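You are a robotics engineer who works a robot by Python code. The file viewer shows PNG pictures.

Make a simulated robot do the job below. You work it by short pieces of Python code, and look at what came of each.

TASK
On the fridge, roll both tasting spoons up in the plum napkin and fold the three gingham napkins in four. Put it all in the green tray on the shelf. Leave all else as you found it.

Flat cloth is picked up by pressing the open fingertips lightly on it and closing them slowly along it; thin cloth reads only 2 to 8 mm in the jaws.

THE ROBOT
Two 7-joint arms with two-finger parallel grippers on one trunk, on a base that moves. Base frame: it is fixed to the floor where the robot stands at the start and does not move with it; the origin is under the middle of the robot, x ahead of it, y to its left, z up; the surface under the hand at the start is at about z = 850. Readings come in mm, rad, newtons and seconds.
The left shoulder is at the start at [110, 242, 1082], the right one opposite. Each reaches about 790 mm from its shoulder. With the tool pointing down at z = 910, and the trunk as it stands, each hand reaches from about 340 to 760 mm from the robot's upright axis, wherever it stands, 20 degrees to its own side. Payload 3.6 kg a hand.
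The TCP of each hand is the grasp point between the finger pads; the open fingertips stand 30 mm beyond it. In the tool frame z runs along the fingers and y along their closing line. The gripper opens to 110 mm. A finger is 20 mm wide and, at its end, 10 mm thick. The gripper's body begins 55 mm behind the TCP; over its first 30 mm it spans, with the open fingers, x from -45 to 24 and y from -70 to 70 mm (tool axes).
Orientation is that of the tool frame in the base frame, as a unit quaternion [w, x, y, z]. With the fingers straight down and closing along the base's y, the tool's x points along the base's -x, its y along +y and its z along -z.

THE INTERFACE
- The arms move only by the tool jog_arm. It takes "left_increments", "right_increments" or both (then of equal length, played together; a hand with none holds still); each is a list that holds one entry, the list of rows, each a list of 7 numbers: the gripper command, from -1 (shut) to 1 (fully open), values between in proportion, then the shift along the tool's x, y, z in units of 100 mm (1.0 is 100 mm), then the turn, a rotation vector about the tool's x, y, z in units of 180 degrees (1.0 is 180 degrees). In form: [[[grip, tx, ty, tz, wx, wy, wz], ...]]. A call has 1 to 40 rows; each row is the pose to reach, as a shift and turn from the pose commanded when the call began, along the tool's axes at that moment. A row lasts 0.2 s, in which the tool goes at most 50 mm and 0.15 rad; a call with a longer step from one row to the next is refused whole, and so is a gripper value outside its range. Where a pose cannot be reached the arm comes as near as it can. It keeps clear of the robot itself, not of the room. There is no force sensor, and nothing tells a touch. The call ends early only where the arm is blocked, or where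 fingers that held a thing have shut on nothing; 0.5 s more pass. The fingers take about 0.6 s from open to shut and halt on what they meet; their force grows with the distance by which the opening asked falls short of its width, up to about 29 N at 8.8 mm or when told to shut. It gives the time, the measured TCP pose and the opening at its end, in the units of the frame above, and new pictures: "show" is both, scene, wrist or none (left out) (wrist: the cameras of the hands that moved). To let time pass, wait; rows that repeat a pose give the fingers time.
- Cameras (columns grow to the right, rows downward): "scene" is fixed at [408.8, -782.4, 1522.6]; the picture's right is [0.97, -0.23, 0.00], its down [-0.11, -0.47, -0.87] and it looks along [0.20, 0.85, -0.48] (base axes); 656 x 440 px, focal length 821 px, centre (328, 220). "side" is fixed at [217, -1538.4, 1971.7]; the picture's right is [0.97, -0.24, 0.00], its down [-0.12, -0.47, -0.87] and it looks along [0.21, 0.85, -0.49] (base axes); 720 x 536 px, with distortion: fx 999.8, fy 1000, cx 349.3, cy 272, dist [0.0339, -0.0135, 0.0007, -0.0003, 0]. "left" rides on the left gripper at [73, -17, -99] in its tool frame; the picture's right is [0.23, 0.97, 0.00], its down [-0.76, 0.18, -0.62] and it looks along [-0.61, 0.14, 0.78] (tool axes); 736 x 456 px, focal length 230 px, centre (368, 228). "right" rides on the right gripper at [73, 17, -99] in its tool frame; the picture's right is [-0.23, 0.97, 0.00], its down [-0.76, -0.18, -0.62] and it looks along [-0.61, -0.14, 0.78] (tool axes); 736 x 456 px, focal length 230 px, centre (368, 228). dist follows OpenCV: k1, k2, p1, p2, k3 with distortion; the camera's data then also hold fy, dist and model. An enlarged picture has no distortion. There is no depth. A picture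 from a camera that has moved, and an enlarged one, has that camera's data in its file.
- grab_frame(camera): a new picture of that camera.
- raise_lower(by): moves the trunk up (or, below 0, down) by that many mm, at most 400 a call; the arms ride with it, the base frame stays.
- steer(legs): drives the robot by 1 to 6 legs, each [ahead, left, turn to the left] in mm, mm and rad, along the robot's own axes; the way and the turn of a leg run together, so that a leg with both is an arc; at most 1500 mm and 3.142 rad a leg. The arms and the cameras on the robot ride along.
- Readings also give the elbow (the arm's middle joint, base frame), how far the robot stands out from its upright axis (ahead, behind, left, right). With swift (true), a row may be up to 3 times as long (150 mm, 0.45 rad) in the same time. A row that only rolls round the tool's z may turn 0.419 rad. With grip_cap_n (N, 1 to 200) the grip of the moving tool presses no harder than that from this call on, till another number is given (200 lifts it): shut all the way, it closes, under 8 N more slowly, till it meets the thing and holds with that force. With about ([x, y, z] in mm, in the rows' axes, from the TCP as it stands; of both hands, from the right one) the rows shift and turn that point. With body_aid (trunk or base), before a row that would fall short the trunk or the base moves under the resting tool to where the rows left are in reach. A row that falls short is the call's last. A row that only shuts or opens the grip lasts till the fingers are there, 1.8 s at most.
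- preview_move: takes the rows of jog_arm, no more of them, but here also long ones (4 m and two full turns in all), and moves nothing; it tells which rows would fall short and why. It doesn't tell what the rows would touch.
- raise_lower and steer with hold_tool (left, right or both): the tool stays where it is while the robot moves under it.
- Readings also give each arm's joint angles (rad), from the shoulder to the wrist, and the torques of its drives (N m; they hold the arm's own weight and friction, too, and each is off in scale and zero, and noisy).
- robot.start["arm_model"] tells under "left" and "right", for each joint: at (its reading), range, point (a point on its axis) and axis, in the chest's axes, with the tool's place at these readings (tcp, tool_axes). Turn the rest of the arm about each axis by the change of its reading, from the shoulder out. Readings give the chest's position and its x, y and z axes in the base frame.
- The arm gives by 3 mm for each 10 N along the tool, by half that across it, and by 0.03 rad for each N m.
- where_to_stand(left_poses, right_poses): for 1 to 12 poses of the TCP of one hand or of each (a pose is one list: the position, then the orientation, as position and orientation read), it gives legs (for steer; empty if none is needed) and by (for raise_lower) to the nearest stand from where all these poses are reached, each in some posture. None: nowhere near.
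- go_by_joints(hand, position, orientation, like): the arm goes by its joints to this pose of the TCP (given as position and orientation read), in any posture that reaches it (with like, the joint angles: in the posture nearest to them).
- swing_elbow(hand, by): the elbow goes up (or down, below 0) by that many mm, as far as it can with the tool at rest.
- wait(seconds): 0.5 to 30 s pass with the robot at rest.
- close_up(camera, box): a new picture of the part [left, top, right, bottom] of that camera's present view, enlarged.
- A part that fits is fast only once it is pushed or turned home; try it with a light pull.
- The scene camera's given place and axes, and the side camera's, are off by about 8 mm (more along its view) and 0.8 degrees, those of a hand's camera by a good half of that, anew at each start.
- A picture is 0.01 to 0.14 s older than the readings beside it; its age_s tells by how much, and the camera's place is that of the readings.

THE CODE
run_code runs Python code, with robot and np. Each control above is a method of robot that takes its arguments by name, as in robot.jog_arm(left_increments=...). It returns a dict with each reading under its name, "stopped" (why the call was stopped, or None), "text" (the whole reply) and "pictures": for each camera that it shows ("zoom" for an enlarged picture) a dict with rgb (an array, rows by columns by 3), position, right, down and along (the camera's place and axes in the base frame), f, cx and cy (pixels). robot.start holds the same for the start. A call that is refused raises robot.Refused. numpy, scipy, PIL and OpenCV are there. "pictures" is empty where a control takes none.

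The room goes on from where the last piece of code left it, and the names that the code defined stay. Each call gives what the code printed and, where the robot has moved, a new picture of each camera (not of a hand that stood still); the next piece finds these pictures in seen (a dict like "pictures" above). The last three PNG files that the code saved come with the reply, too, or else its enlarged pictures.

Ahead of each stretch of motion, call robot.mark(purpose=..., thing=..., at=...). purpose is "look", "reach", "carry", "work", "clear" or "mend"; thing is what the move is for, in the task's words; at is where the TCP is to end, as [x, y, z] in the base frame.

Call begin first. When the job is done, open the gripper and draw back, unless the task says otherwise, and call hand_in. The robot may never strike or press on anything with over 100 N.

Request:
begin()

```text
The code runs in /workdir/runs/start0.
clock: 0.0
left_position: [378.9, 265.2, 1044.7]
left_orientation: [-0.005, 0.0, 1.0, -0.002]
left_grip_width: 109.9
left_joint angles: [2.826, 1.07, -2.135, 2.251, 2.754, -1.92, 1.67]
left_joint torques: [8.49, -5.66, 5.16, -2.5, -0.01, 0.0, -0.04]
left_elbow: [214.9, 503.1, 1218.1]
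right_position: [470.6, -27.6, 989.6]
right_orientation: [-0.002, -0.003, 1.0, -0.004]
right_grip_width: 109.9
right_joint angles: [2.126, 0.305, -1.614, 1.742, -1.899, 1.92, -2.337]
right_joint torques: [14.99, -1.87, 7.94, -0.79, 0.04, 0.18, 0.12]
right_elbow: [403.0, -307.9, 1172.2]
trunk travel left (down, up): [-200.0, 563.0]
robot x, y, heading: [0.5, -3.8, 0.004]
stands out: [530.0, 270.0, 570.0, 360.0]
chest position: [91.1, -0.1, 1087.1]
chest axes: [[0.9679, 0.0, -0.2515], [0.0, 1.0, -0.0001], [0.2515, 0.0001, 0.9679]]
at 0 s; pictures: scene, right, left, side
```

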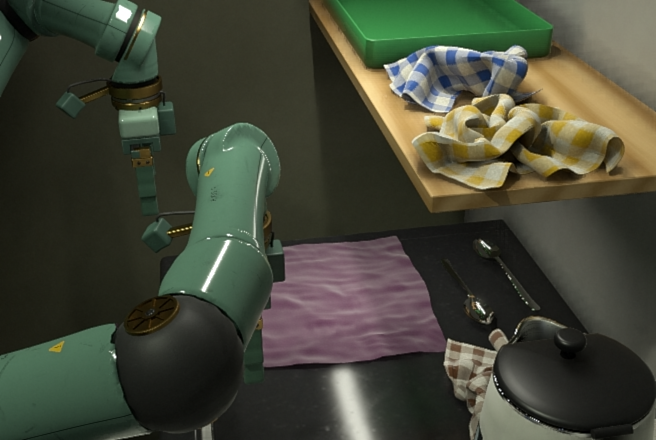

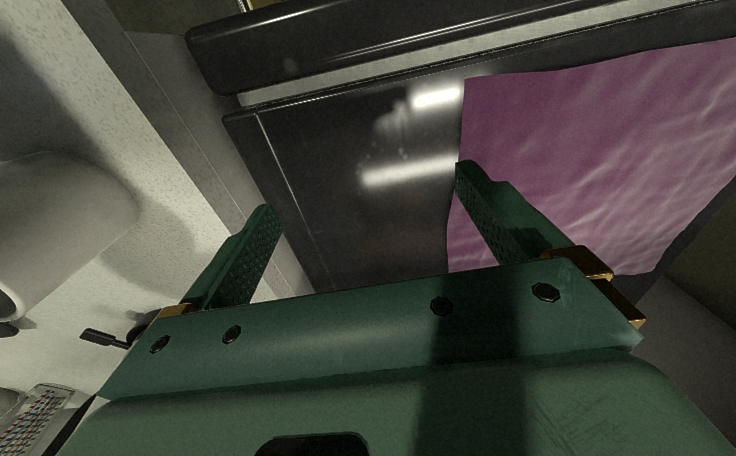

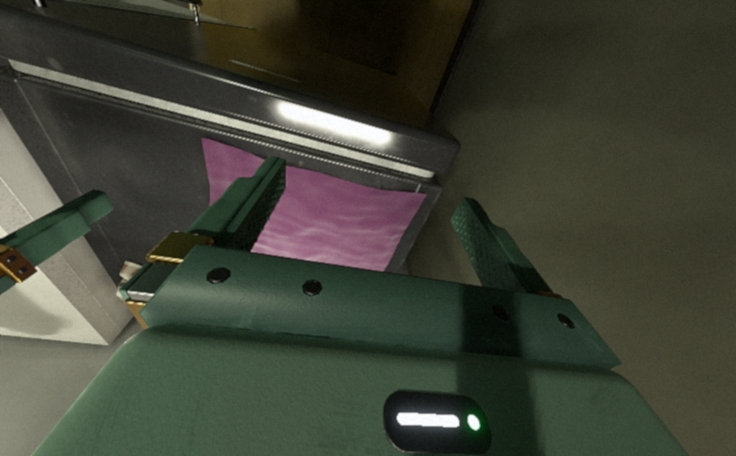

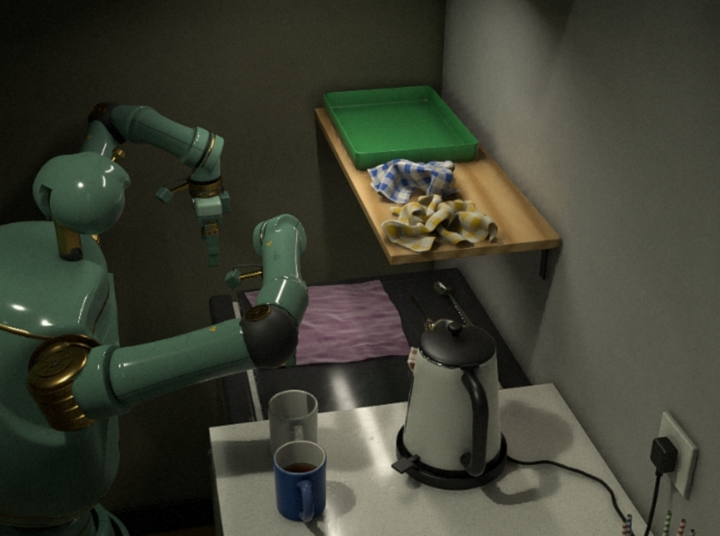

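```python
import pprint
s=robot.start
print({k:(v if k not in('pictures','text') else '...') for k,v in s.items()})
for k,p in s['pictures'].items():
    print(k,{a:b for a,b in p.items() if a!='rgb'})
r=robot.close_up(camera='scene',box=[400,220,620,440])
r=robot.close_up(camera='scene',box=[340,0,656,220])
r=robot.close_up(camera='side',box=[200,240,560,440])
```

```text
{'stopped': None, 'text': '...', 'clock': 0.0, 'left_position': [378.9, 265.2, 1044.7], 'left_orientation': [-0.005, 0.0, 1.0, -0.002], 'left_grip_width': 109.9, 'left_joint angles': [2.826, 1.07, -2.135, 2.251, 2.754, -1.92, 1.67], 'left_joint torques': [8.49, -5.66, 5.16, -2.5, -0.01, 0.0, -0.04], 'left_elbow': [214.9, 503.1, 1218.1], 'right_position': [470.6, -27.6, 989.6], 'right_orientation': [-0.002, -0.003, 1.0, -0.004], 'right_grip_width': 109.9, 'right_joint angles': [2.126, 0.305, -1.614, 1.742, -1.899, 1.92, -2.337], 'right_joint torques': [14.99, -1.87, 7.94, -0.79, 0.04, 0.18, 0.12], 'right_elbow': [403.0, -307.9, 1172.2], 'trunk travel left (down, up)': [-200.0, 563.0], 'robot x, y, heading': [0.5, -3.8, 0.004], 'stands out': [530.0, 270.0, 570.0, 360.0], 'chest position': [91.1, -0.1, 1087.1], 'chest axes': [[0.9679, 0.0, -0.2515], [0.0, 1.0, -0.0001], [0.2515, 0.0001, 0.9679]], 'pictures': '...', 'arm_model': {'left': {'at': [2.82499, 1.06919, -2.13471, 2.25182, 2.75465, -1.92073, 1.67098], 'range': [[-1.15192, 2.96706], [-0.40143, 2.56563], [-2.56563, 2.56563], [0.03491, 2.51327], [-2.86234, 2.86234], [-2.86234, 2.86234], [-3.00197, 3.00197]], 'point': [[19.3, 173.5, 0.2], [19.3, 241.6, 0.2], [33.3, 323.6, 43.0], [87.4, 503.3, 158.5], [148.6, 435.7, 190.7], [242.5, 265.8, 216.3], [255.8, 265.6, 162.9]], 'axis': [[0.0, -1.0, -0.0001], [-0.9505, -0.0001, 0.3108], [-0.1494, -0.8767, -0.4572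], [0.6577, 0.2571, -0.7081], [-0.4796, 0.8678, -0.1304], [-0.9571, 0.0889, 0.2758], [-0.2427, 0.0037, 0.9701]], 'slides': [False, False, False, False, False, False, False], 'tcp': [288.6, 265.1, 32.0], 'tool_axes': [[-0.9701, 0.0004, -0.2427], [0.0013, 1.0, -0.0035], [0.2427, -0.0037, -0.9701]]}, 'right': {'at': [2.12564, 0.30491, -1.61356, 1.74219, -1.89892, 1.92039, -2.33734], 'range': [[-1.15192, 2.96706], [-0.40143, 2.56563], [-2.56563, 2.56563], [0.03491, 2.51327], [-2.86234, 2.86234], [-2.86234, 2.86234], [-3.00197, 3.00197]], 'point': [[19.3, -173.8, 0.1], [19.3, -241.8, 0.1], [95.2, -269.9, 47.2], [280.3, -307.7, 160.6], [317.4, -220.3, 178.8], [343.8, -26.4, 185.5], [357.5, -26.8, 132.3]], 'axis': [[0.0, -1.0, -0.0001], [0.5273, 0.0001, -0.8497], [0.8105, -0.3002, 0.503], [-0.5159, 0.0407, 0.8557], [0.1351, 0.9902, 0.0343], [-0.4819, 0.5932, -0.6449], [0.2492, -0.0072, -0.9684]], 'slides': [False, False, False, False, False, False, False], 'tcp': [391.2, -27.8, 1.5], 'tool_axes': [[-0.9684, -0.0062, -0.2492], [-0.0043, 1.0, -0.0085], [0.2492, -0.0072, -0.9684]]}}}
scene {'position': array([ 408.8, -782.4, 1522.6]), 'right': array([ 0.9736, -0.2281,  0.    ]), 'down': array([-0.1105, -0.4718, -0.8747]), 'along': array([ 0.1995,  0.8517, -0.4846]), 'f': 821.1, 'cx': 328.0, 'cy': 220.0, 'age_s': 0.024}
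right {'position': array([ 397.1,   -9.4, 1088.3]), 'right': array([ 0.2215,  0.9751, -0.0059]), 'down': array([ 0.763 , -0.1695,  0.6237]), 'along': array([ 0.6073, -0.1427, -0.7816]), 'f': 229.6, 'cx': 368.0, 'cy': 228.0, 'age_s': 0.028}
left {'position': array([ 307.4,  248.8, 1144.4]), 'right': array([-2.263e-01,  9.740e-01, -9.000e-04]), 'down': array([0.7664, 0.1786, 0.6171]), 'along': array([ 0.6013,  0.139 , -0.7869]), 'f': 229.6, 'cx': 368.0, 'cy': 228.0, 'age_s': 0.031}
side {'position': array([  217. , -1538.4,  1971.7]), 'right': array([ 0.9705, -0.2412,  0.    ]), 'down': array([-0.1174, -0.4721, -0.8737]), 'along': array([ 0.2108,  0.8479, -0.4865]), 'f': 999.8, 'cx': 349.3, 'cy': 272.0, 'fy': 1000.0, 'dist': array([ 0.0339, -0.0135,  0.0007, -0.0003,  0.    ]), 'model': 'radial', 'age_s': 0.049}
at 0 s; pictures: 002_zoom.png, 003_zoom.png, 004_zoom.png
```

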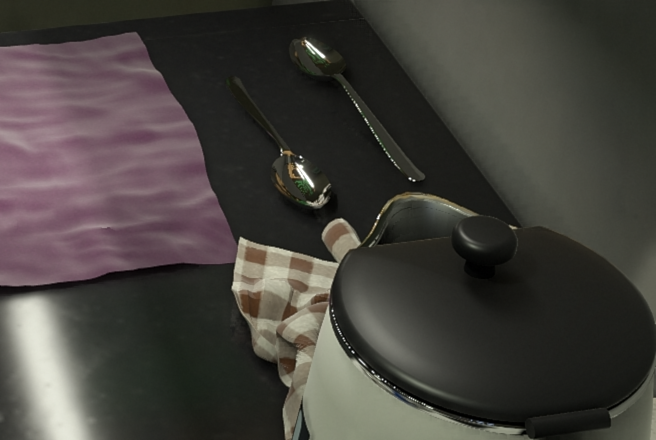

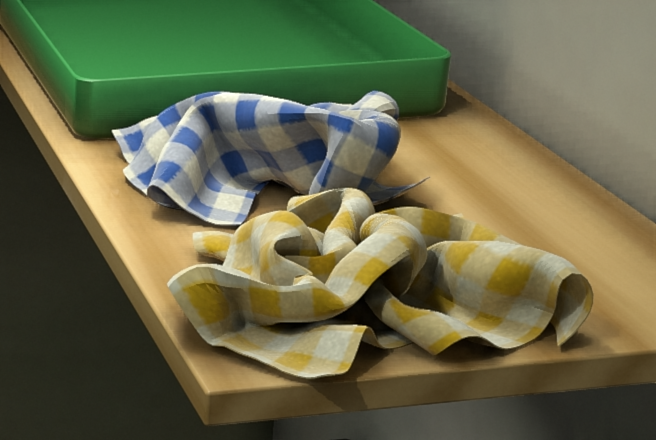

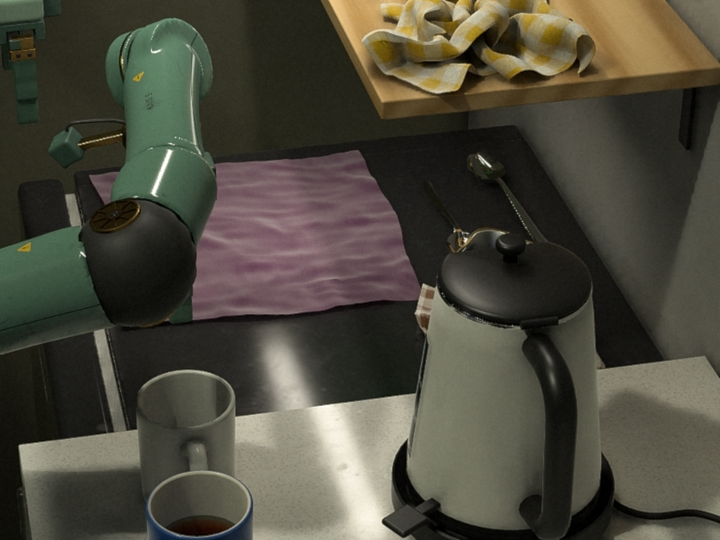

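```python
import cv2, os
from PIL import Image, ImageDraw
from scipy.spatial.transform import Rotation as R
np.set_printoptions(precision=1,suppress=True,linewidth=150)
def ray(p,u,v):
    if 'dist' in p and p.get('dist') is not None:
        K=np.array([[p['f'],0,p['cx']],[0,p.get('fy',p['f']),p['cy']],[0,0,1]])
        x,y=cv2.undistortPoints(np.array([[[u,v]]],float),K,np.array(p['dist']))[0,0]
    else:
        x,y=(u-p['cx'])/p['f'],(v-p['cy'])/p['f']
    d=np.array(p['along'])+x*np.array(p['right'])+y*np.array(p['down'])
    return np.array(p['position'],float),d/np.linalg.norm(d)
def onz(p,u,v,z):
    o,d=ray(p,u,v); return o+d*(z-o[2])/d[2]
def proj(p,X):
    X=np.array(X,float)-p['position']
    x,y,z=X@p['right'],X@p['down'],X@p['along']
    x=x/z;y=y/z
    if 'dist' in p and p.get('dist') is not None:
        k1,k2,p1,p2,k3=p['dist']; r2=x*x+y*y; c=1+k1*r2+k2*r2*r2+k3*r2**3
        x,y=x*c+2*p1*x*y+p2*(r2+2*x*x),y*c+p1*(r2+2*y*y)+2*p2*x*y
    return np.stack([p['cx']+p['f']*x,p['cy']+p.get('fy',p['f'])*y],-1)
def tri(*obs):
    A=np.zeros((3,3));b=np.zeros(3);rs=[]
    for p,u,v in obs:
        o,d=ray(p,u,v);M=np.eye(3)-np.outer(d,d);A+=M;b+=M@o;rs.append((o,M))
    X=np.linalg.solve(A,b)
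    return X,[round(float(np.linalg.norm(M@(X-o))),1) for o,M in rs]
P0=robot.start['pictures']
sc,sd,L0,R0=P0['scene'],P0['side'],P0['left'],P0['right']
print('napkin corners scene')
for uv in [(398,236),(446,352),(265,366)]: print(onz(sc,*uv,850))
print('side')
for uv in [(245,291),(379,280),(410,355),(298,364)]: print(onz(sd,*uv,850))
print('left')
for uv in [(202,138),(426,194)]: print(onz(L0,*uv,850))
print('right')
for uv in [(465,79),(655,272)]: print(onz(R0,*uv,850))
print(tri((L0,202,138),(R0,465,79)))
print(tri((L0,426,194),(sd,245,291)))
print('shelf corner',tri((sc,433,200),(sd,391,258)))
print('tray corner',tri((sc,366,39),(sd,355,153)),tri((sc,553,27),(sd,479,144)))
print('spoons')
for uv in [(447,258),(484,318),(480,240),(537,308)]: print(onz(sc,*uv,855))
print('fridge top')
for uv in [(231,292),(460,268),(530,385),(257,418)]: print(onz(sd,*uv,850))
for uv in [(222,118),(258,112)]: print(onz(R0,*uv,850))
for uv in [(8,75),(441,186)]: print(onz(L0,*uv,850))
print(os.listdir('.'))
```

```text
napkin corners scene
[784.7 321.2 850. ]
[754.8  17.  850. ]
[519.3  42.7 850. ]
side
[456.4 388.2 850. ]
[759.5 364.  850. ]
[738.7  55.1 850. ]
[514.3  78.1 850. ]
left
[440.4  66.9 850. ]
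[451.7 369.  850. ]
right
[438.3  66.6 850. ]
[763.9 362.1 850. ]
(array([439.3,  66.9, 850.2]), [1.0, 1.0])
(array([450.6, 366. , 860.7]), [3.7, 3.7])
shelf corner (array([ 572.3, -358.8, 1298.2]), [9.6, 9.6])
tray corner (array([ 686.9,  246.5, 1209.9]), [14.5, 14.5]) (array([ 887.7,  111.7, 1255.7]), [12.3, 12.3])
spoons
[835.3 230.7 855. ]
[829.6  70.  855. ]
[906.3 270.6 855. ]
[911.5  75.4 855. ]
fridge top
[425.5 391.3 850. ]
[957.1 373.1 850. ]
[931.6 -98.3 850. ]
[407.4 -74.2 850. ]
[ 419.4 -160.2  850. ]
[ 422.3 -123.6  850. ]
[ 417. -122.  850.]
[434.7 384.9 850. ]
['now.json', '.link', '.new', '.mark', '.shown', 'printed.txt', 'pics']
at 0 s; pictures: none, as the robot has not moved
```

```python
import datetime
Z={}
def zoom(cam,box,name=None):
    r=robot.close_up(camera=cam,box=[int(b) for b in box]); p=r['pictures']['zoom']
    if name: Z[name]=p
    return p
p=zoom('side',[280,60,600,300],'shelf_sd'); print({a:b for a,b in p.items() if a!='rgb'},p['rgb'].shape)
p=zoom('scene',[20,40,320,240],'hand_sc')
p=zoom('side',[130,130,330,280],'hand_sd')
```

```text
{'position': array([  217. , -1538.4,  1971.7]), 'right': array([ 1. , -0.2,  0. ]), 'down': array([-0.1, -0.5, -0.9]), 'along': array([ 0.2,  0.8, -0.5]), 'f': 2253.0, 'cx': 156.0, 'cy': 476.9, 'age_s': 0.049} (540, 720, 3)
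at 0 s; pictures: 005_zoom.png, 006_zoom.png, 007_zoom.png
```

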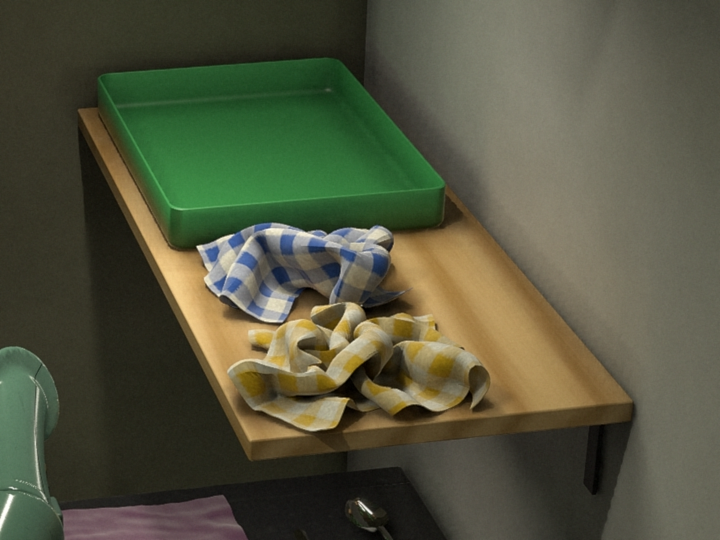

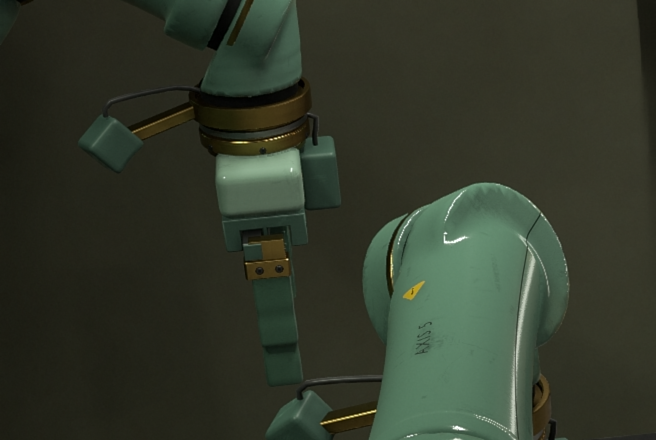

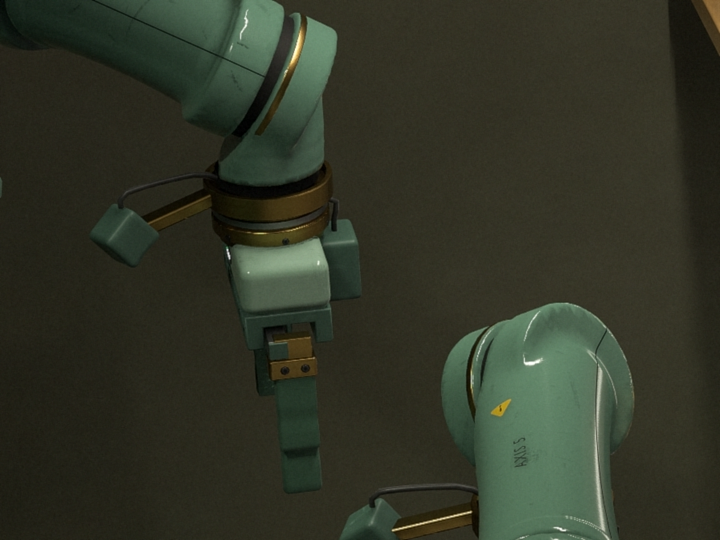

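```python
np.set_printoptions(precision=3,suppress=True,linewidth=150)
def unzoom(pz,pf,u,v):
    # pixel of zoom -> pixel in the full picture
    o,d=ray(pz,u,v); return proj(pf,o+d*1000)
p=zoom('scene',[220,215,480,390],'nap_sc')
p=zoom('right',[560,170,736,290],'nap_R')
p=zoom('left',[180,110,460,290],'nap_L')
```

```text
at 0 s; pictures: 008_zoom.png, 009_zoom.png, 010_zoom.png
```

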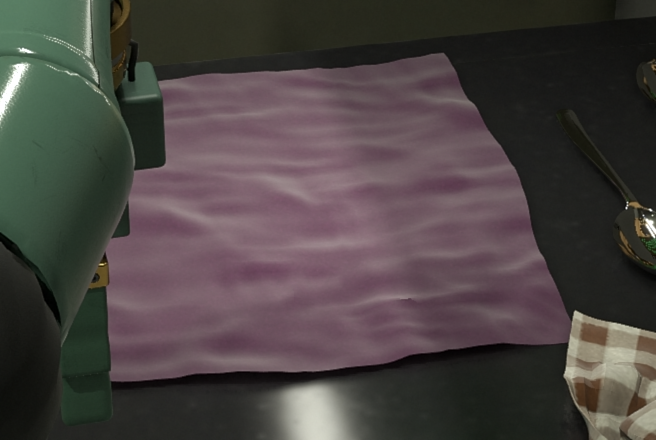

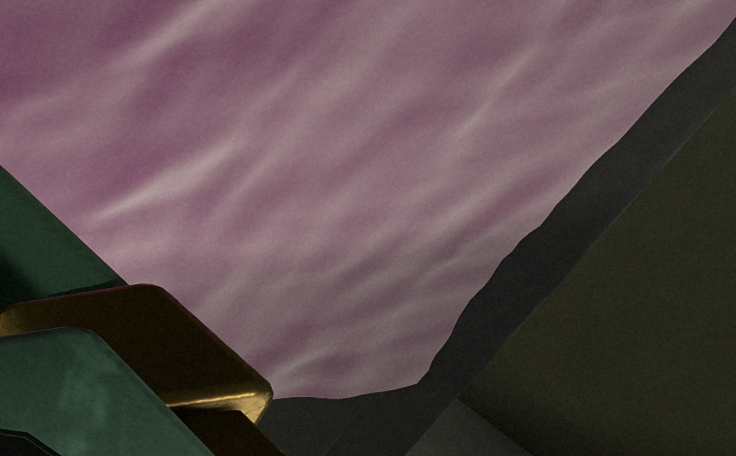

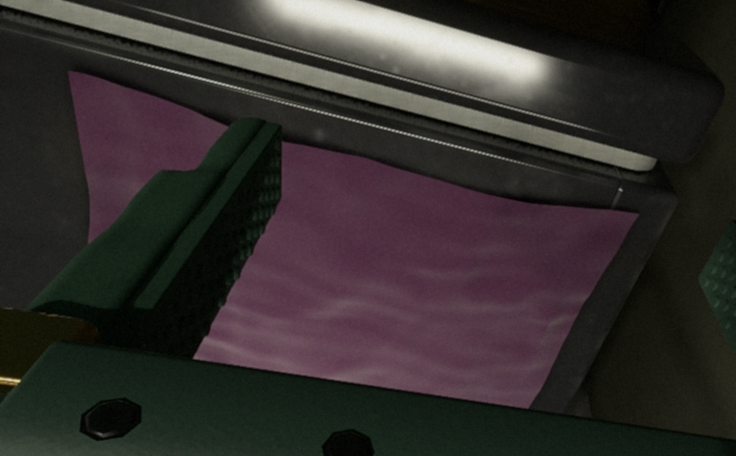

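```python
from scipy.optimize import least_squares
def Rq(q): return R.from_quat([q[1],q[2],q[3],q[0]]).as_matrix()
def corr(p,c):
    q=dict(p); Rm=R.from_rotvec(c[3:6]).as_matrix()
    q['position']=np.array(p['position'])+c[:3]
    for k in('right','down','along'): q[k]=Rm@np.array(p[k])
    return q
p=zoom('side',[220,255,480,395],'nap_sd')
s=robot.start
lt=np.array(s['left_position'])+Rq(s['left_orientation'])@[0,-65,30]
rt=np.array(s['right_position'])+Rq(s['right_orientation'])@[0,-65,30]
print(lt,rt)
print(onz(Z['nap_R'],417,383,853),onz(Z['nap_L'],638,213,853),onz(Z['nap_L'],69,71,853))
print(proj(Z['hand_sc'],lt),proj(Z['hand_sd'],lt),proj(Z['nap_sc'],rt))
```

```text
[ 378.601  200.081 1014.962] [470.872 -92.837 960.12 ]
[755.176 351.718 853.   ] [450.189 368.624 853.   ] [439.101  68.71  853.   ]
[250.801 367.944] [309.971 504.251] [ 43.468 390.817]
at 0 s; pictures: 011_zoom.png
```

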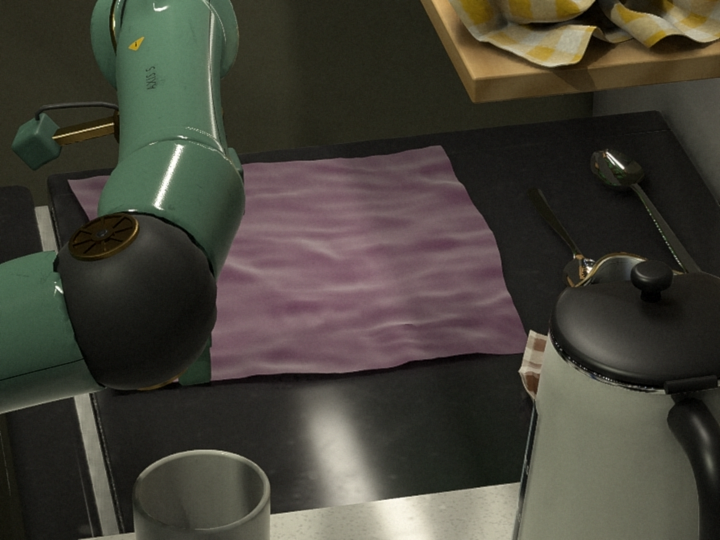

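```python
CAL={'scene':[], 'side':[]}   # (zoom picture, u, v, X, sigma mm)
FL=np.array([755.,352,853]); NL=np.array([450.,368.6,853])
CAL['scene']+=[(Z['hand_sc'],286,385,lt,3),(Z['nap_sc'],88,422,rt,3),(Z['nap_sc'],443,53,FL,7)]
CAL['side']+=[(Z['hand_sd'],303,491,lt,3),(Z['nap_sd'],441,146,FL,7),(Z['nap_sd'],67,179,NL,4),(Z['nap_sd'],195,385,rt,4)]
PAIR=[(Z['nap_sc'],572,343,Z['nap_sd'],524,353,853),(Z['nap_sc'],568,110,Z['nap_sd'],533,186,856),(Z['nap_sc'],408,298,Z['nap_sd'],409,324,853)]
def perp(p,u,v,X):
    o,d=ray(p,u,v); e=X-o; e=e-d*(e@d); return np.array([e@p['right'],e@p['down']])
def fitcal():
    def f(c):
        res=[]
        for i,k in enumerate(('scene','side')):
            ci=c[6*i:6*i+6]
            res+=list(ci[:3]/8)+list(ci[3:]/0.012)
            for p,u,v,X,sg in CAL[k]: res+=list(perp(corr(p,ci),u,v,X)/sg)
        for p,u,v,p2,u2,v2,z in PAIR:
            res+=list((onz(corr(p,c[:6]),u,v,z)-onz(corr(p2,c[6:]),u2,v2,z))[:2]/4)
        return np.array(res)
    r=least_squares(f,np.zeros(12),x_scale=[8]*3+[.01]*3+[8]*3+[.01]*3); return r
r=fitcal(); print(r.x,r.fun)
CC={'scene':r.x[:6],'side':r.x[6:],'left':np.zeros(6),'right':np.zeros(6)}
sc=corr(P0['scene'],CC['scene']); sd=corr(P0['side'],CC['side']); zs=corr(Z['shelf_sd'],CC['side'])
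print('far right',onz(corr(Z['nap_sc'],CC['scene']),572,343,853))
print('spoons')
for uv in [(447,258),(484,318),(480,240),(537,308)]: print(onz(sc,*uv,857))
print('fridge top')
for uv in [(231,292),(460,268),(530,385),(257,418)]: print(onz(sd,*uv,850))
for z in (1100,1150,1200,1250):
    print(z,[onz(zs,*uv,z).round() for uv in [(250,441),(633,402),(78,109)]], onz(sc,433,198,z).round())
```

```text
[-2.18   9.42  -0.843  0.009  0.006  0.017  1.123 -1.32   0.05  -0.003 -0.001  0.   ] [-0.273  1.178 -0.105  0.781  0.498  1.393  0.707  0.418  0.179 -0.493 -0.536 -0.018  0.14  -0.165  0.006 -0.239 -0.099  0.038  0.462  0.455 -0.612
 -0.401 -1.08  -0.303 -0.181 -0.247  0.516 -0.073  0.567 -0.425 -0.067  0.09 ]
far right [737.763  41.248 853.   ]
spoons
[814.742 259.835 857.   ]
[810.786  96.132 857.   ]
[885.481 301.16  857.   ]
[892.553 102.296 857.   ]
fridge top
[426.146 377.97  850.   ]
[955.718 361.232 850.   ]
[ 931.326 -106.611  850.   ]
[408.537 -83.759 850.   ]
1100 [array([ 683.,   10., 1100.]), array([1016.,    0., 1100.]), array([ 712.,  808., 1100.])] [ 694.   10. 1100.]
1150 [array([ 657.,  -78., 1150.]), array([ 970.,  -88., 1150.]), array([ 684.,  673., 1150.])] [ 660.  -83. 1150.]
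1200 [array([ 630., -167., 1200.]), array([ 924., -176., 1200.]), array([ 656.,  538., 1200.])] [ 626. -176. 1200.]
1250 [array([ 603., -256., 1250.]), array([ 879., -265., 1250.]), array([ 627.,  404., 1250.])] [ 592. -269. 1250.]
at 0 s; pictures: none, as the robot has not moved
```

```python
def plane(p,a,b):
    o,d1=ray(p,*a);_,d2=ray(p,*b);n=np.cross(d1,d2);return o,n/np.linalg.norm(n)
def onplane(p,u,v,pl):
    o,d=ray(p,u,v);o2,n=pl;return o+d*((o2-o)@n)/(d@n)
pl=plane(R0,(68,0),(232,222))
c1=onplane(sd,209,428,pl);c2=onplane(sd,554,384,pl);print('counter edge',c1,c2)
zc=(c1[2]+c2[2])/2
print('white mug base',onz(sd,294,455,zc),'blue',onz(sd,301,505,zc),'kettle base',onz(sd,452,455,zc))
kb=onz(sd,452,455,zc)
for h in (200,220,240,260): print(h,proj(sd,kb+[0,0,h]),proj(sc,kb+[0,0,h]))
print('knob',tri((sd,455,326),(sc,570,338)))
r=robot.preview_move(right_increments=[[[1,0,0,0.5,0,0,0],[1,-1,0,0.5,0,0.1,0]]])
print(r)
```

```text
counter edge [ 314.925 -169.129  909.885] [ 942.186 -180.045  901.682]
white mug base [ 442.073 -268.19   905.783] blue [ 429.636 -386.968  905.783] kettle base [ 694.166 -330.04   905.783]
200 [458.682 353.524] [575.564 386.645]
220 [459.395 342.682] [579.158 366.021]
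240 [460.117 331.705] [582.863 344.754]
260 [460.849 320.587] [586.685 322.813]
knob (array([ 686.704, -324.459, 1151.519]), [2.1, 2.1])
{'stopped': None, 'text': 'every row is in reach', 'every row is in reach': '', 'pictures': {}}
at 0 s; pictures: scene, side
```

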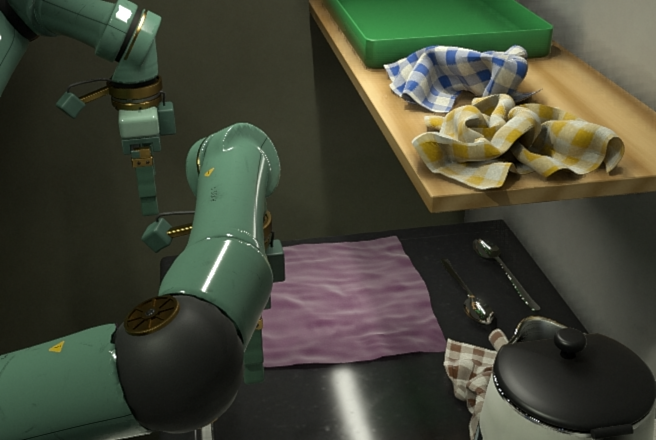

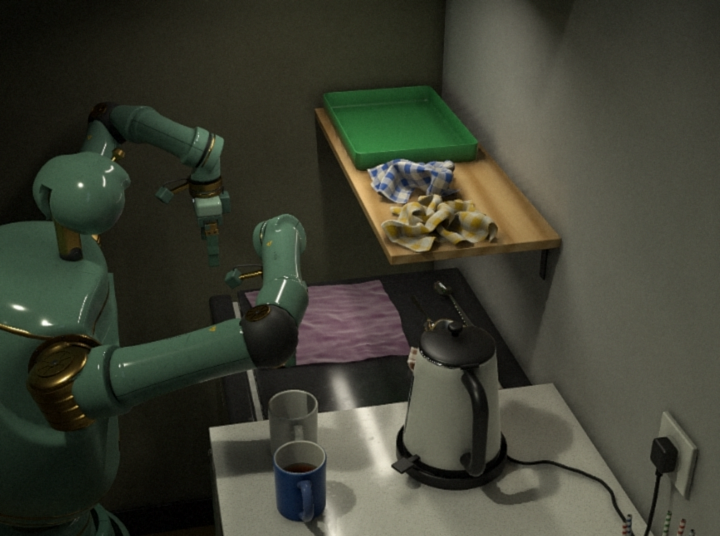

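```python
AM=robot.start['arm_model']
def fk(hand,q,chest=None):
    m=AM[hand]; Rm=np.eye(3); t=np.zeros(3); pts=[];axs=[]
    for i in range(7):
        p=Rm@np.array(m['point'][i])+t; a=Rm@np.array(m['axis'][i]); a/=np.linalg.norm(a)
        pts.append(p);axs.append(a)
        Ri=R.from_rotvec(a*(q[i]-m['at'][i])).as_matrix()
        t=Ri@(t-p)+p; Rm=Ri@Rm
    tcp=Rm@np.array(m['tcp'])+t; T=Rm@np.array(m['tool_axes']).T
    pts=np.array(pts);axs=np.array(axs)
    if chest is not None:
        c,C=chest; return C@tcp+c,C@T,pts@C.T+c,axs@C.T
    return tcp,T,pts,axs
def chest_of(s): return np.array(s['chest position']),np.array(s['chest axes']).T
ch=chest_of(robot.start)
for h in('left','right'):
    tcp,T,pts,axs=fk(h,robot.start[h+'_joint angles'],ch); print(tcp,T,pts,sep='\n')
    print(np.linalg.norm(np.diff(pts,axis=0),axis=1),np.linalg.norm(pts[3]-pts[1]),np.linalg.norm(pts[5]-pts[3]),np.linalg.norm(tcp-pts[5]))
def quat(M):
    x,y,z,w=R.from_matrix(M).as_quat(); return [float(w),float(x),float(y),float(z)]
def ori(yaw=0,tilt=0,side=0):
    """down tool, camera toward the robot at yaw 0; tilt>0 points the fingers away from the camera side (about the closing line); side turns about the tool's x"""
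    M0=np.diag([-1.,1,-1])
    return R.from_euler('z',yaw,degrees=True).as_matrix()@R.from_euler('y',-tilt,degrees=True).as_matrix()@R.from_euler('x',side,degrees=True).as_matrix()@M0
print(ori(0,45)[:,2],ori(-90,30)[:,2],ori(-90,30,15)[:,2])
def pose(p,M): return [float(a) for a in p]+quat(M)
for nm,p,M in [('A vert',[813,190,881],ori(-90,0)),('A t30',[813,190,881],ori(-90,30)),('B vert',[889,200,881],ori(-90,0)),('B t30',[889,200,881],ori(-90,30)),('B t30 s15',[889,200,881],ori(-90,30,15)),('B y70',[889,200,881],ori(-70,45,10)),('B fwd',[889,200,876],ori(0,45))]:
    print(nm,robot.where_to_stand(left_poses=[pose(p,M)])['text'].replace('\n',' | '))
print('door',[onz(R0,*uv,850) for uv in [(186,40),(215,93),(400,2)]],[onz(L0,*uv,850) for uv in [(455,138),(250,70),(60,15)]])
print('room corner',onplane(sd,445,100,(np.array([985,0,0]),np.array([1,-0.035,0]))))
```

```text
[ 378.796  265.121 1045.776]
[[-1.    -0.    -0.008]
 [-0.     1.    -0.005]
 [ 0.008 -0.005 -1.   ]]
[[ 109.831  173.4   1082.422]
 [ 109.831  241.5   1082.415]
 [ 134.071  323.541 1120.281]
 [ 215.309  503.357 1218.402]
 [ 282.712  435.86  1234.314]
 [ 380.248  266.086 1235.755]
 [ 379.772  265.809 1180.724]]
[ 68.1    93.553 220.366  96.707 195.802  55.034] 313.3480481582679 289.4882212497104 189.98729577751016
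[470.297 -27.968 990.185]
[[-1.    -0.006 -0.002]
 [-0.006  1.    -0.007]
 [ 0.002 -0.007 -1.   ]]
[[ 109.806 -173.9   1082.36 ]
 [ 109.806 -241.9   1082.367]
 [ 195.103 -270.003 1108.899]
 [ 402.759 -307.812 1172.171]
 [ 443.278 -220.423 1180.429]
 [ 470.591  -26.534 1180.2  ]
 [ 470.502  -26.944 1125.262]]
[ 68.     93.645 220.35   96.678 195.804  54.939] 313.4180706129969 289.45341844013245 190.0202696494462
[ 0.707  0.    -0.707] [ 0.    -0.5   -0.866] [ 0.259 -0.483 -0.837]
A vert legs: [[75.0, 0.0, 0.0], [0.0, 0.0, -0.524]] | by: -100.0
A t30 legs: [[75.0, 75.0, 0.0], [0.0, 0.0, -0.524]] | by: -100.0
B vert legs: [[75.0, 150.0, 0.0], [0.0, 0.0, -1.047]] | by: -100.0
B t30 legs: [[75.0, 150.0, 0.0], [0.0, 0.0, -0.524]] | by: -100.0
B t30 s15 legs: [[75.0, 150.0, 0.0], [0.0, 0.0, -0.524]] | by: -100.0
B y70 legs: [[75.0, 150.0, 0.0], [0.0, 0.0, -0.524]] | by: -100.0
B fwd legs: [[75.0, 0.0, 0.0], [0.0, 0.0, -0.262]] | by: -100.0
door [array([ 361.375, -153.173,  850.   ]), array([ 399.405, -153.668,  850.   ]), array([377.838,  17.913, 850.   ])] [array([368.942, 374.114, 850.   ]), array([353.636, 131.03 , 850.   ]), array([349.426, -40.202, 850.   ])]
room corner [1008.439  669.687 1145.353]
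at 0 s; pictures: scene, side
```

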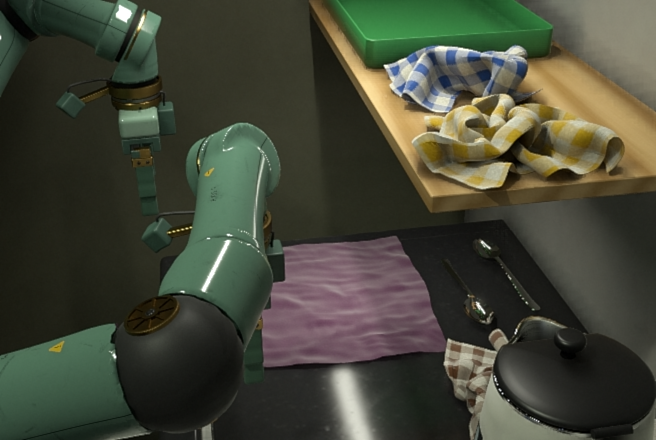

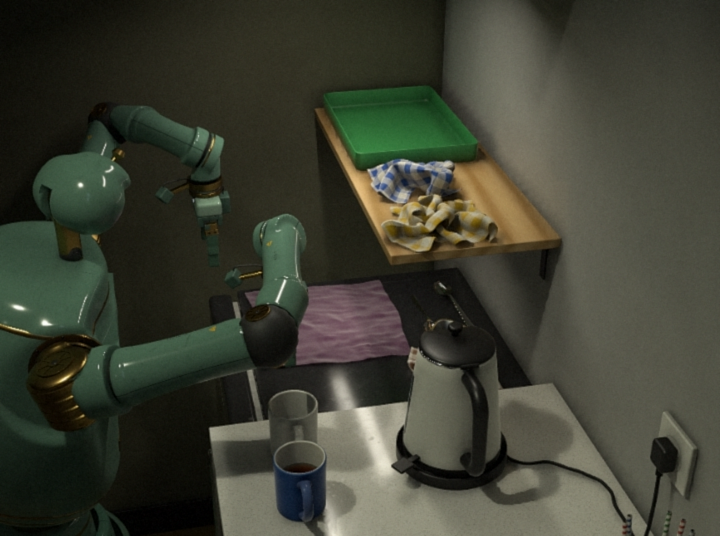

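```python
def boost(p,name,g=0.55):
    im=(255*(p['rgb']/255.)**g).astype(np.uint8); Image.fromarray(im).save(name)
boost(zoom('left',[0,0,480,200],'dL'),'a.png')
boost(zoom('right',[60,0,400,160],'dR'),'b.png')
boost(zoom('side',[0,280,340,536],'dS'),'c.png')
```

```text
at 0 s; pictures: a.png, b.png, c.png
```

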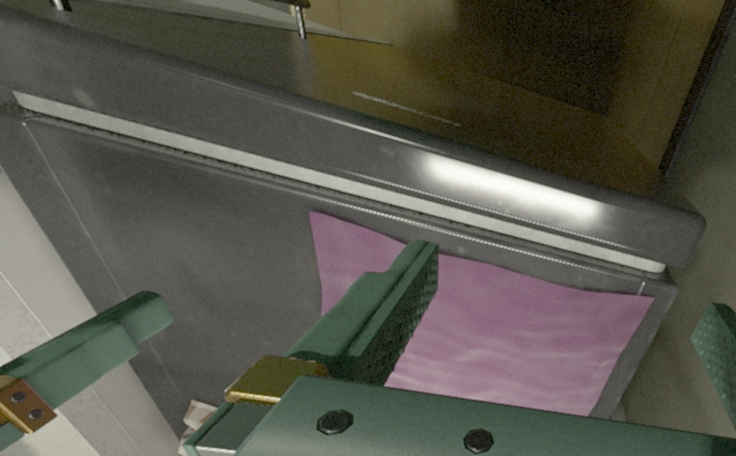

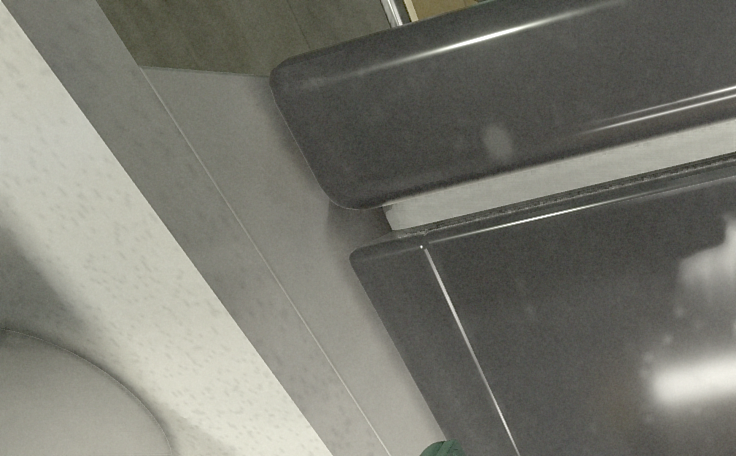

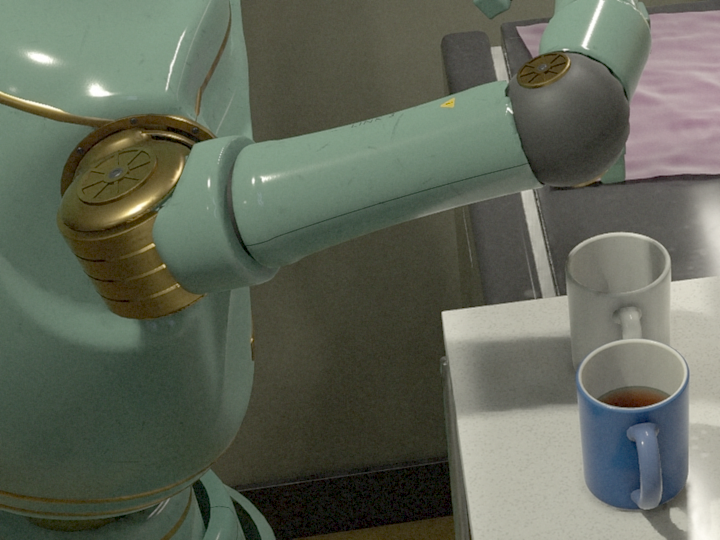

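```python
for uv in [(100,0),(200,0),(300,0),(400,0),(470,0),(400,70),(330,50),(435,108)]: print(uv,onz(L0,*uv,0).round(),onz(L0,*uv,250).round())
plx=(np.array([352.,0,0]),np.array([1,-0.03,0]))
print(onplane(Z['dL'],65,10,plx),onplane(Z['dL'],303,38,plx),onplane(Z['dL'],297,5,(np.array([310.,0,0]),np.array([1,0,0]))))
for by in [(0,),]:
  for nm,p,M in [('hi',[780,300,1250],ori(0,30)),('hi2',[850,0,1200],ori(0,0)),('x700',[700,240,881],ori(0,0)),('x740',[740,240,881],ori(0,0)),('x780',[780,240,881],ori(0,0)),('x820',[820,240,881],ori(0,0)),('x860',[860,240,881],ori(0,0)),('far',[1100,240,881],ori(0,0))]:
    print(nm,robot.where_to_stand(left_poses=[pose(p,M)])['text'].replace('\n',' | '))
def rowsto(p0,M0,ps,Ms,gs):
    out=[]
    for p,M,g in zip(ps,Ms,gs):
        out.append([float(g)]+[float(a) for a in M0.T@(np.array(p)-p0)/100]+[float(a) for a in R.from_matrix(M0.T@M).as_rotvec()/np.pi])
    return out
p0=np.array(s['left_position']);M0=Rq(s['left_orientation'])
for p,M in [([700,240,881],ori(0,0)),([730,240,881],ori(0,0)),([760,240,881],ori(0,0)),([813,200,881],ori(0,0)),([889,200,881],ori(-60,45,10)),([889,200,881],ori(0,45,0))]:
    print(p,robot.preview_move(left_increments=[rowsto(p0,M0,[p],[M],[1])])['text'])
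```

```text
(100, 0) [ 393. -713.    0.] [ 374. -503.  250.]
(200, 0) [ 312. -366.    0.] [ 311. -231.  250.]
(300, 0) [232. -18.   0.] [248.  40. 250.]
(400, 0) [151. 328.   0.] [185. 311. 250.]
(470, 0) [ 95. 571.   0.] [141. 501. 250.]
(400, 70) [347. 392.   0.] [339. 361. 250.]
(330, 50) [348. 103.   0.] [339. 135. 250.]
(435, 108) [446. 589.   0.] [416. 515. 250.]
[349.657 -78.101 825.334] [349.216 -92.784 531.081] [310.    160.594 986.257]
hi legs: [[75.0, 0.0, 0.0], [0.0, 0.0, -0.524]] | by: 200.0
hi2 legs: [[75.0, -75.0, 0.0], [0.0, 0.0, -1.047]] | by: 200.0
x700 legs: [[75.0, 0.0, 0.0]] | by: -100.0
x740 legs: [[75.0, 0.0, 0.0], [0.0, 0.0, -0.262]] | by: -100.0
x780 legs: [[75.0, 0.0, 0.0], [0.0, 0.0, -0.524]] | by: -100.0
x820 legs: [[75.0, 75.0, 0.0], [0.0, 0.0, -0.524]] | by: -100.0
x860 legs: [[75.0, 75.0, 0.0], [0.0, 0.0, -0.524]] | by: -100.0
far legs: None | by: None
[700, 240, 881] every row is in reach
[730, 240, 881] left hand would fall short: row 1 (row 1: the arm is stretched; short by 18.0 mm and 0.0 rad; the last pose is in reach with the trunk moved by -50.0 mm; with body_aid the robot looks for a place from which the rows are in reach)
[760, 240, 881] left hand would fall short: row 1 (row 1: the arm is stretched; short by 51.0 mm and 0.0 rad; the last pose is in reach with the trunk moved by -150.0 mm; with body_aid the robot looks for a place from which the rows are in reach)
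[813, 200, 881] left hand would fall short: row 1 (row 1: the arm is stretched; short by 109.0 mm and 0.0 rad; no clear posture reaches the last pose from here; it does with the base 100.0 mm ahead and 0.0 to the left and the trunk moved by -150.0; with body_aid the robot looks for a place from which the rows are in reach)
[889, 200, 881] left hand would fall short: row 1 (row 1: the arm is stretched; short by 94.0 mm and 0.209 rad; no clear posture reaches the last pose from here; it does with the base 100.0 mm ahead and 0.0 to the left and the trunk moved by -150.0; with body_aid the robot looks for a place from which the rows are in reach)
[889, 200, 881] left hand would fall short: row 1 (row 1: the arm is stretched; short by 59.0 mm and 0.087 rad; the last pose is in reach with the trunk moved by -100.0 mm; with body_aid the robot looks for a place from which the rows are in reach)
at 0 s; pictures: scene, side
```

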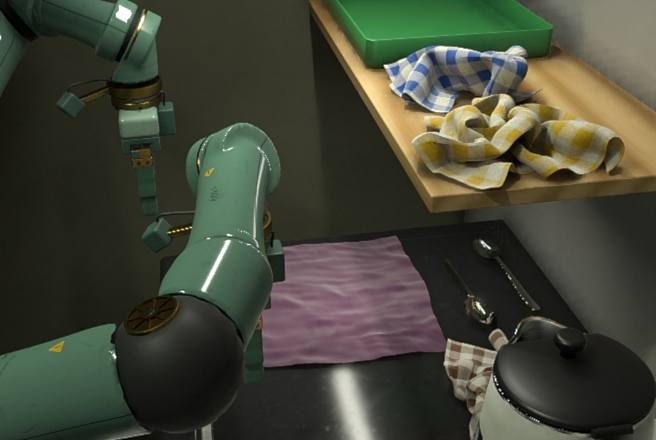

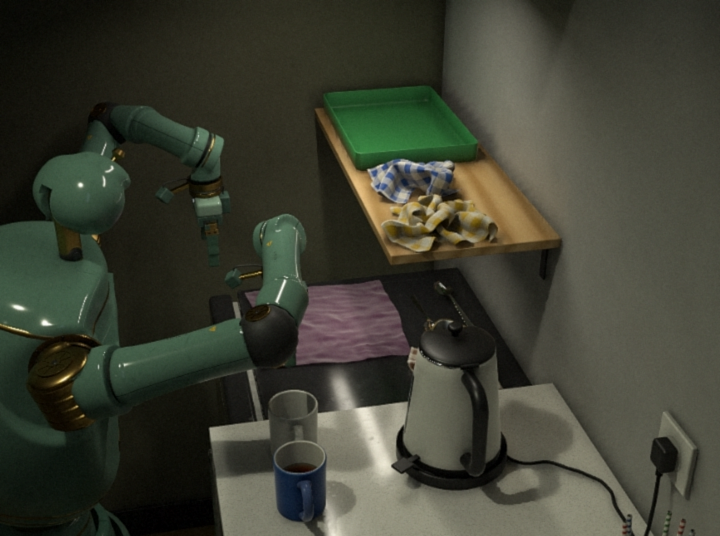

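```python
zS=corr(Z['dS'],CC['side'])
print('floor junction side',onz(zS,300,528,0),onz(zS,448,512,0))
print('floor junction left',onz(Z['dL'],724,0,0),onz(Z['dL'],660,165,0))
for yw in (580,600,620):
    plw=(np.array([400.,yw,0]),np.array([0.03,1,0]))
    print(yw,'skirt top',onplane(zS,300,478,plw).round(),onplane(Z['dL'],736,10,plw).round(),'corner',onplane(sd,445,20,plw).round(),onplane(sd,436,268,plw).round(),'shelf left end',onplane(zs,78,109,plw).round())
boost(zoom('side',[260,0,720,340],'wS'),'a.png')
boost(zoom('left',[380,0,736,330],'wL'),'b.png')
boost(zoom('scene',[250,0,656,260],'wC'),'c.png')
```

```text
floor junction side [163.491 598.798   0.   ] [354.854 582.181   0.   ]
floor junction left [ 92.819 578.597   0.   ] [449.424 568.332   0.   ]
580 skirt top [172. 587.  95.] [116. 589.  81.] corner [ 961.  563. 1372.] [969. 563. 740.] shelf left end [ 663.  572. 1188.]
600 skirt top [172. 607.  77.] [105. 609.  18.] corner [ 968.  583. 1366.] [976. 583. 728.] shelf left end [ 667.  592. 1180.]
620 skirt top [171. 627.  60.] [ 93. 629. -46.] corner [ 975.  603. 1361.] [983. 603. 716.] shelf left end [ 671.  612. 1173.]
at 0 s; pictures: a.png, b.png, c.png
```

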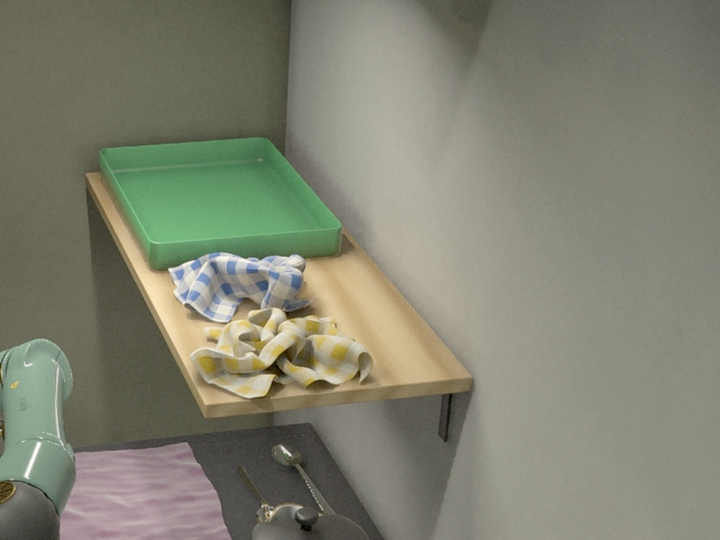

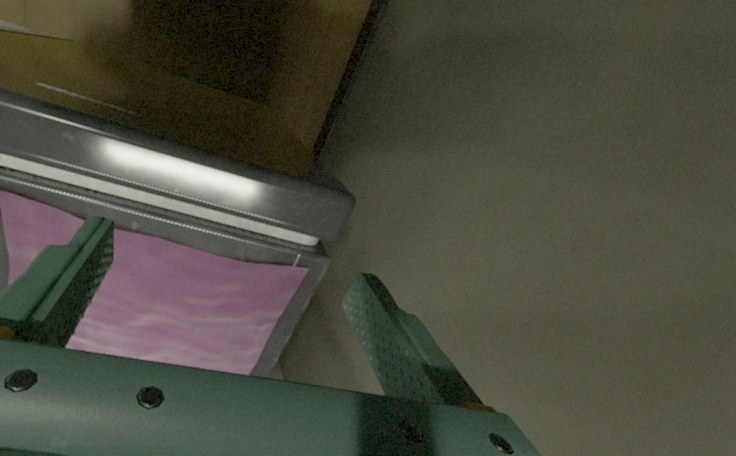

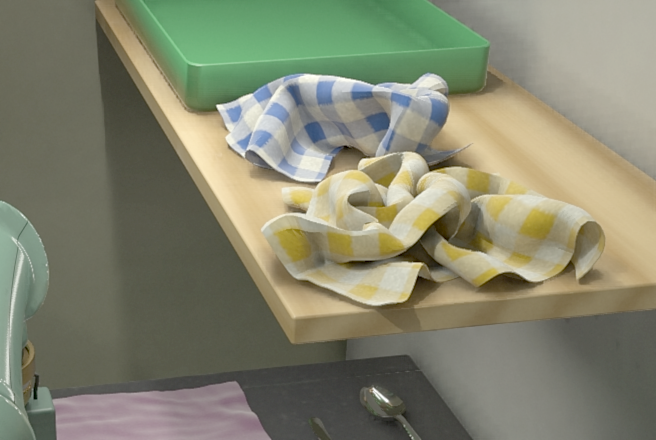

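```python
for nm,p,M in [('left',[300,1000,1000],ori(90,45)),('left2',[300,1150,1000],ori(90,45)),('left3',[100,1300,1000],ori(90,45)),('back',[-1200,0,1000],ori(180,45)),('f950',[950,240,881],ori(0,45)),('f1000',[1000,240,881],ori(0,45)),('f1050',[1050,240,881],ori(0,45))]:
    print(nm,robot.where_to_stand(left_poses=[pose(p,M)])['text'].replace('\n',' | '))
# reach vs trunk
for x in (715,725,735,745,755,765,775,785,795):
    print(x,robot.preview_move(left_increments=[rowsto(p0,M0,[[x,240,881]],[ori(0,0)],[1])])['text'][60:230])
for x in (825,845,865,885,905,925,945):
    print(x,robot.preview_move(left_increments=[rowsto(p0,M0,[[x,240,881]],[ori(0,45)],[1])])['text'][60:230])
```

```text
left legs: [[0.0, 225.0, 0.0]] | by: 0.0
left2 legs: [[75.0, 300.0, 0.0]] | by: 0.0
left3 legs: None | by: None
back legs: [[-675.0, -150.0, 0.0]] | by: 100.0
f950 legs: [[75.0, 75.0, 0.0], [0.0, 0.0, -0.524]] | by: -100.0
f1000 legs: [[75.0, 75.0, 0.0], [0.0, 0.0, -0.524]] | by: -100.0
f1050 legs: [[75.0, 225.0, 0.0], [0.0, 0.0, -1.047]] | by: -100.0
715 
725 ed; short by 13.0 mm and 0.0 rad; the last pose is in reach with the trunk moved by -50.0 mm; with body_aid the robot looks for a place from which the rows are in reach)
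735 ed; short by 25.0 mm and 0.0 rad; the last pose is in reach with the trunk moved by -50.0 mm; with body_aid the robot looks for a place from which the rows are in reach)
745 ed; short by 35.0 mm and 0.0 rad; the last pose is in reach with the trunk moved by -100.0 mm; with body_aid the robot looks for a place from which the rows are in reach)
755 ed; short by 46.0 mm and 0.0 rad; the last pose is in reach with the trunk moved by -150.0 mm; with body_aid the robot looks for a place from which the rows are in reach)
765 ed; short by 57.0 mm and 0.0 rad; the last pose is in reach with the trunk moved by -150.0 mm; with body_aid the robot looks for a place from which the rows are in reach)
775 ed; short by 68.0 mm and 0.0 rad; the last pose is in reach with the trunk moved by -200.0 mm; with body_aid the robot looks for a place from which the rows are in reach)
785 ed; short by 78.0 mm and 0.0 rad; no clear posture reaches the last pose from here; it does with the base 100.0 mm ahead and 0.0 to the left and the trunk moved by -150.0
795 ed; short by 89.0 mm and 0.0 rad; no clear posture reaches the last pose from here; it does with the base 100.0 mm ahead and 0.0 to the left and the trunk moved by -150.0
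825 
845 
865 ed; short by 27.0 mm and 0.035 rad; the last pose is in reach with the trunk moved by -150.0 mm; with body_aid the robot looks for a place from which the rows are in reac
885 ed; short by 52.0 mm and 0.07 rad; the last pose is in reach with the trunk moved by -100.0 mm; with body_aid the robot looks for a place from which the rows are in reach
905 ed; short by 78.0 mm and 0.122 rad; the last pose is in reach with the trunk moved by -150.0 mm; with body_aid the robot looks for a place from which the rows are in reac
925 ed; short by 103.0 mm and 0.157 rad; the last pose is in reach with the trunk moved by -200.0 mm; with body_aid the robot looks for a place from which the rows are in rea
945 ed; short by 128.0 mm and 0.175 rad; no clear posture reaches the last pose from here; it does with the base 100.0 mm ahead and 0.0 to the left and the trunk moved by -15
at 0 s; pictures: scene, side
```

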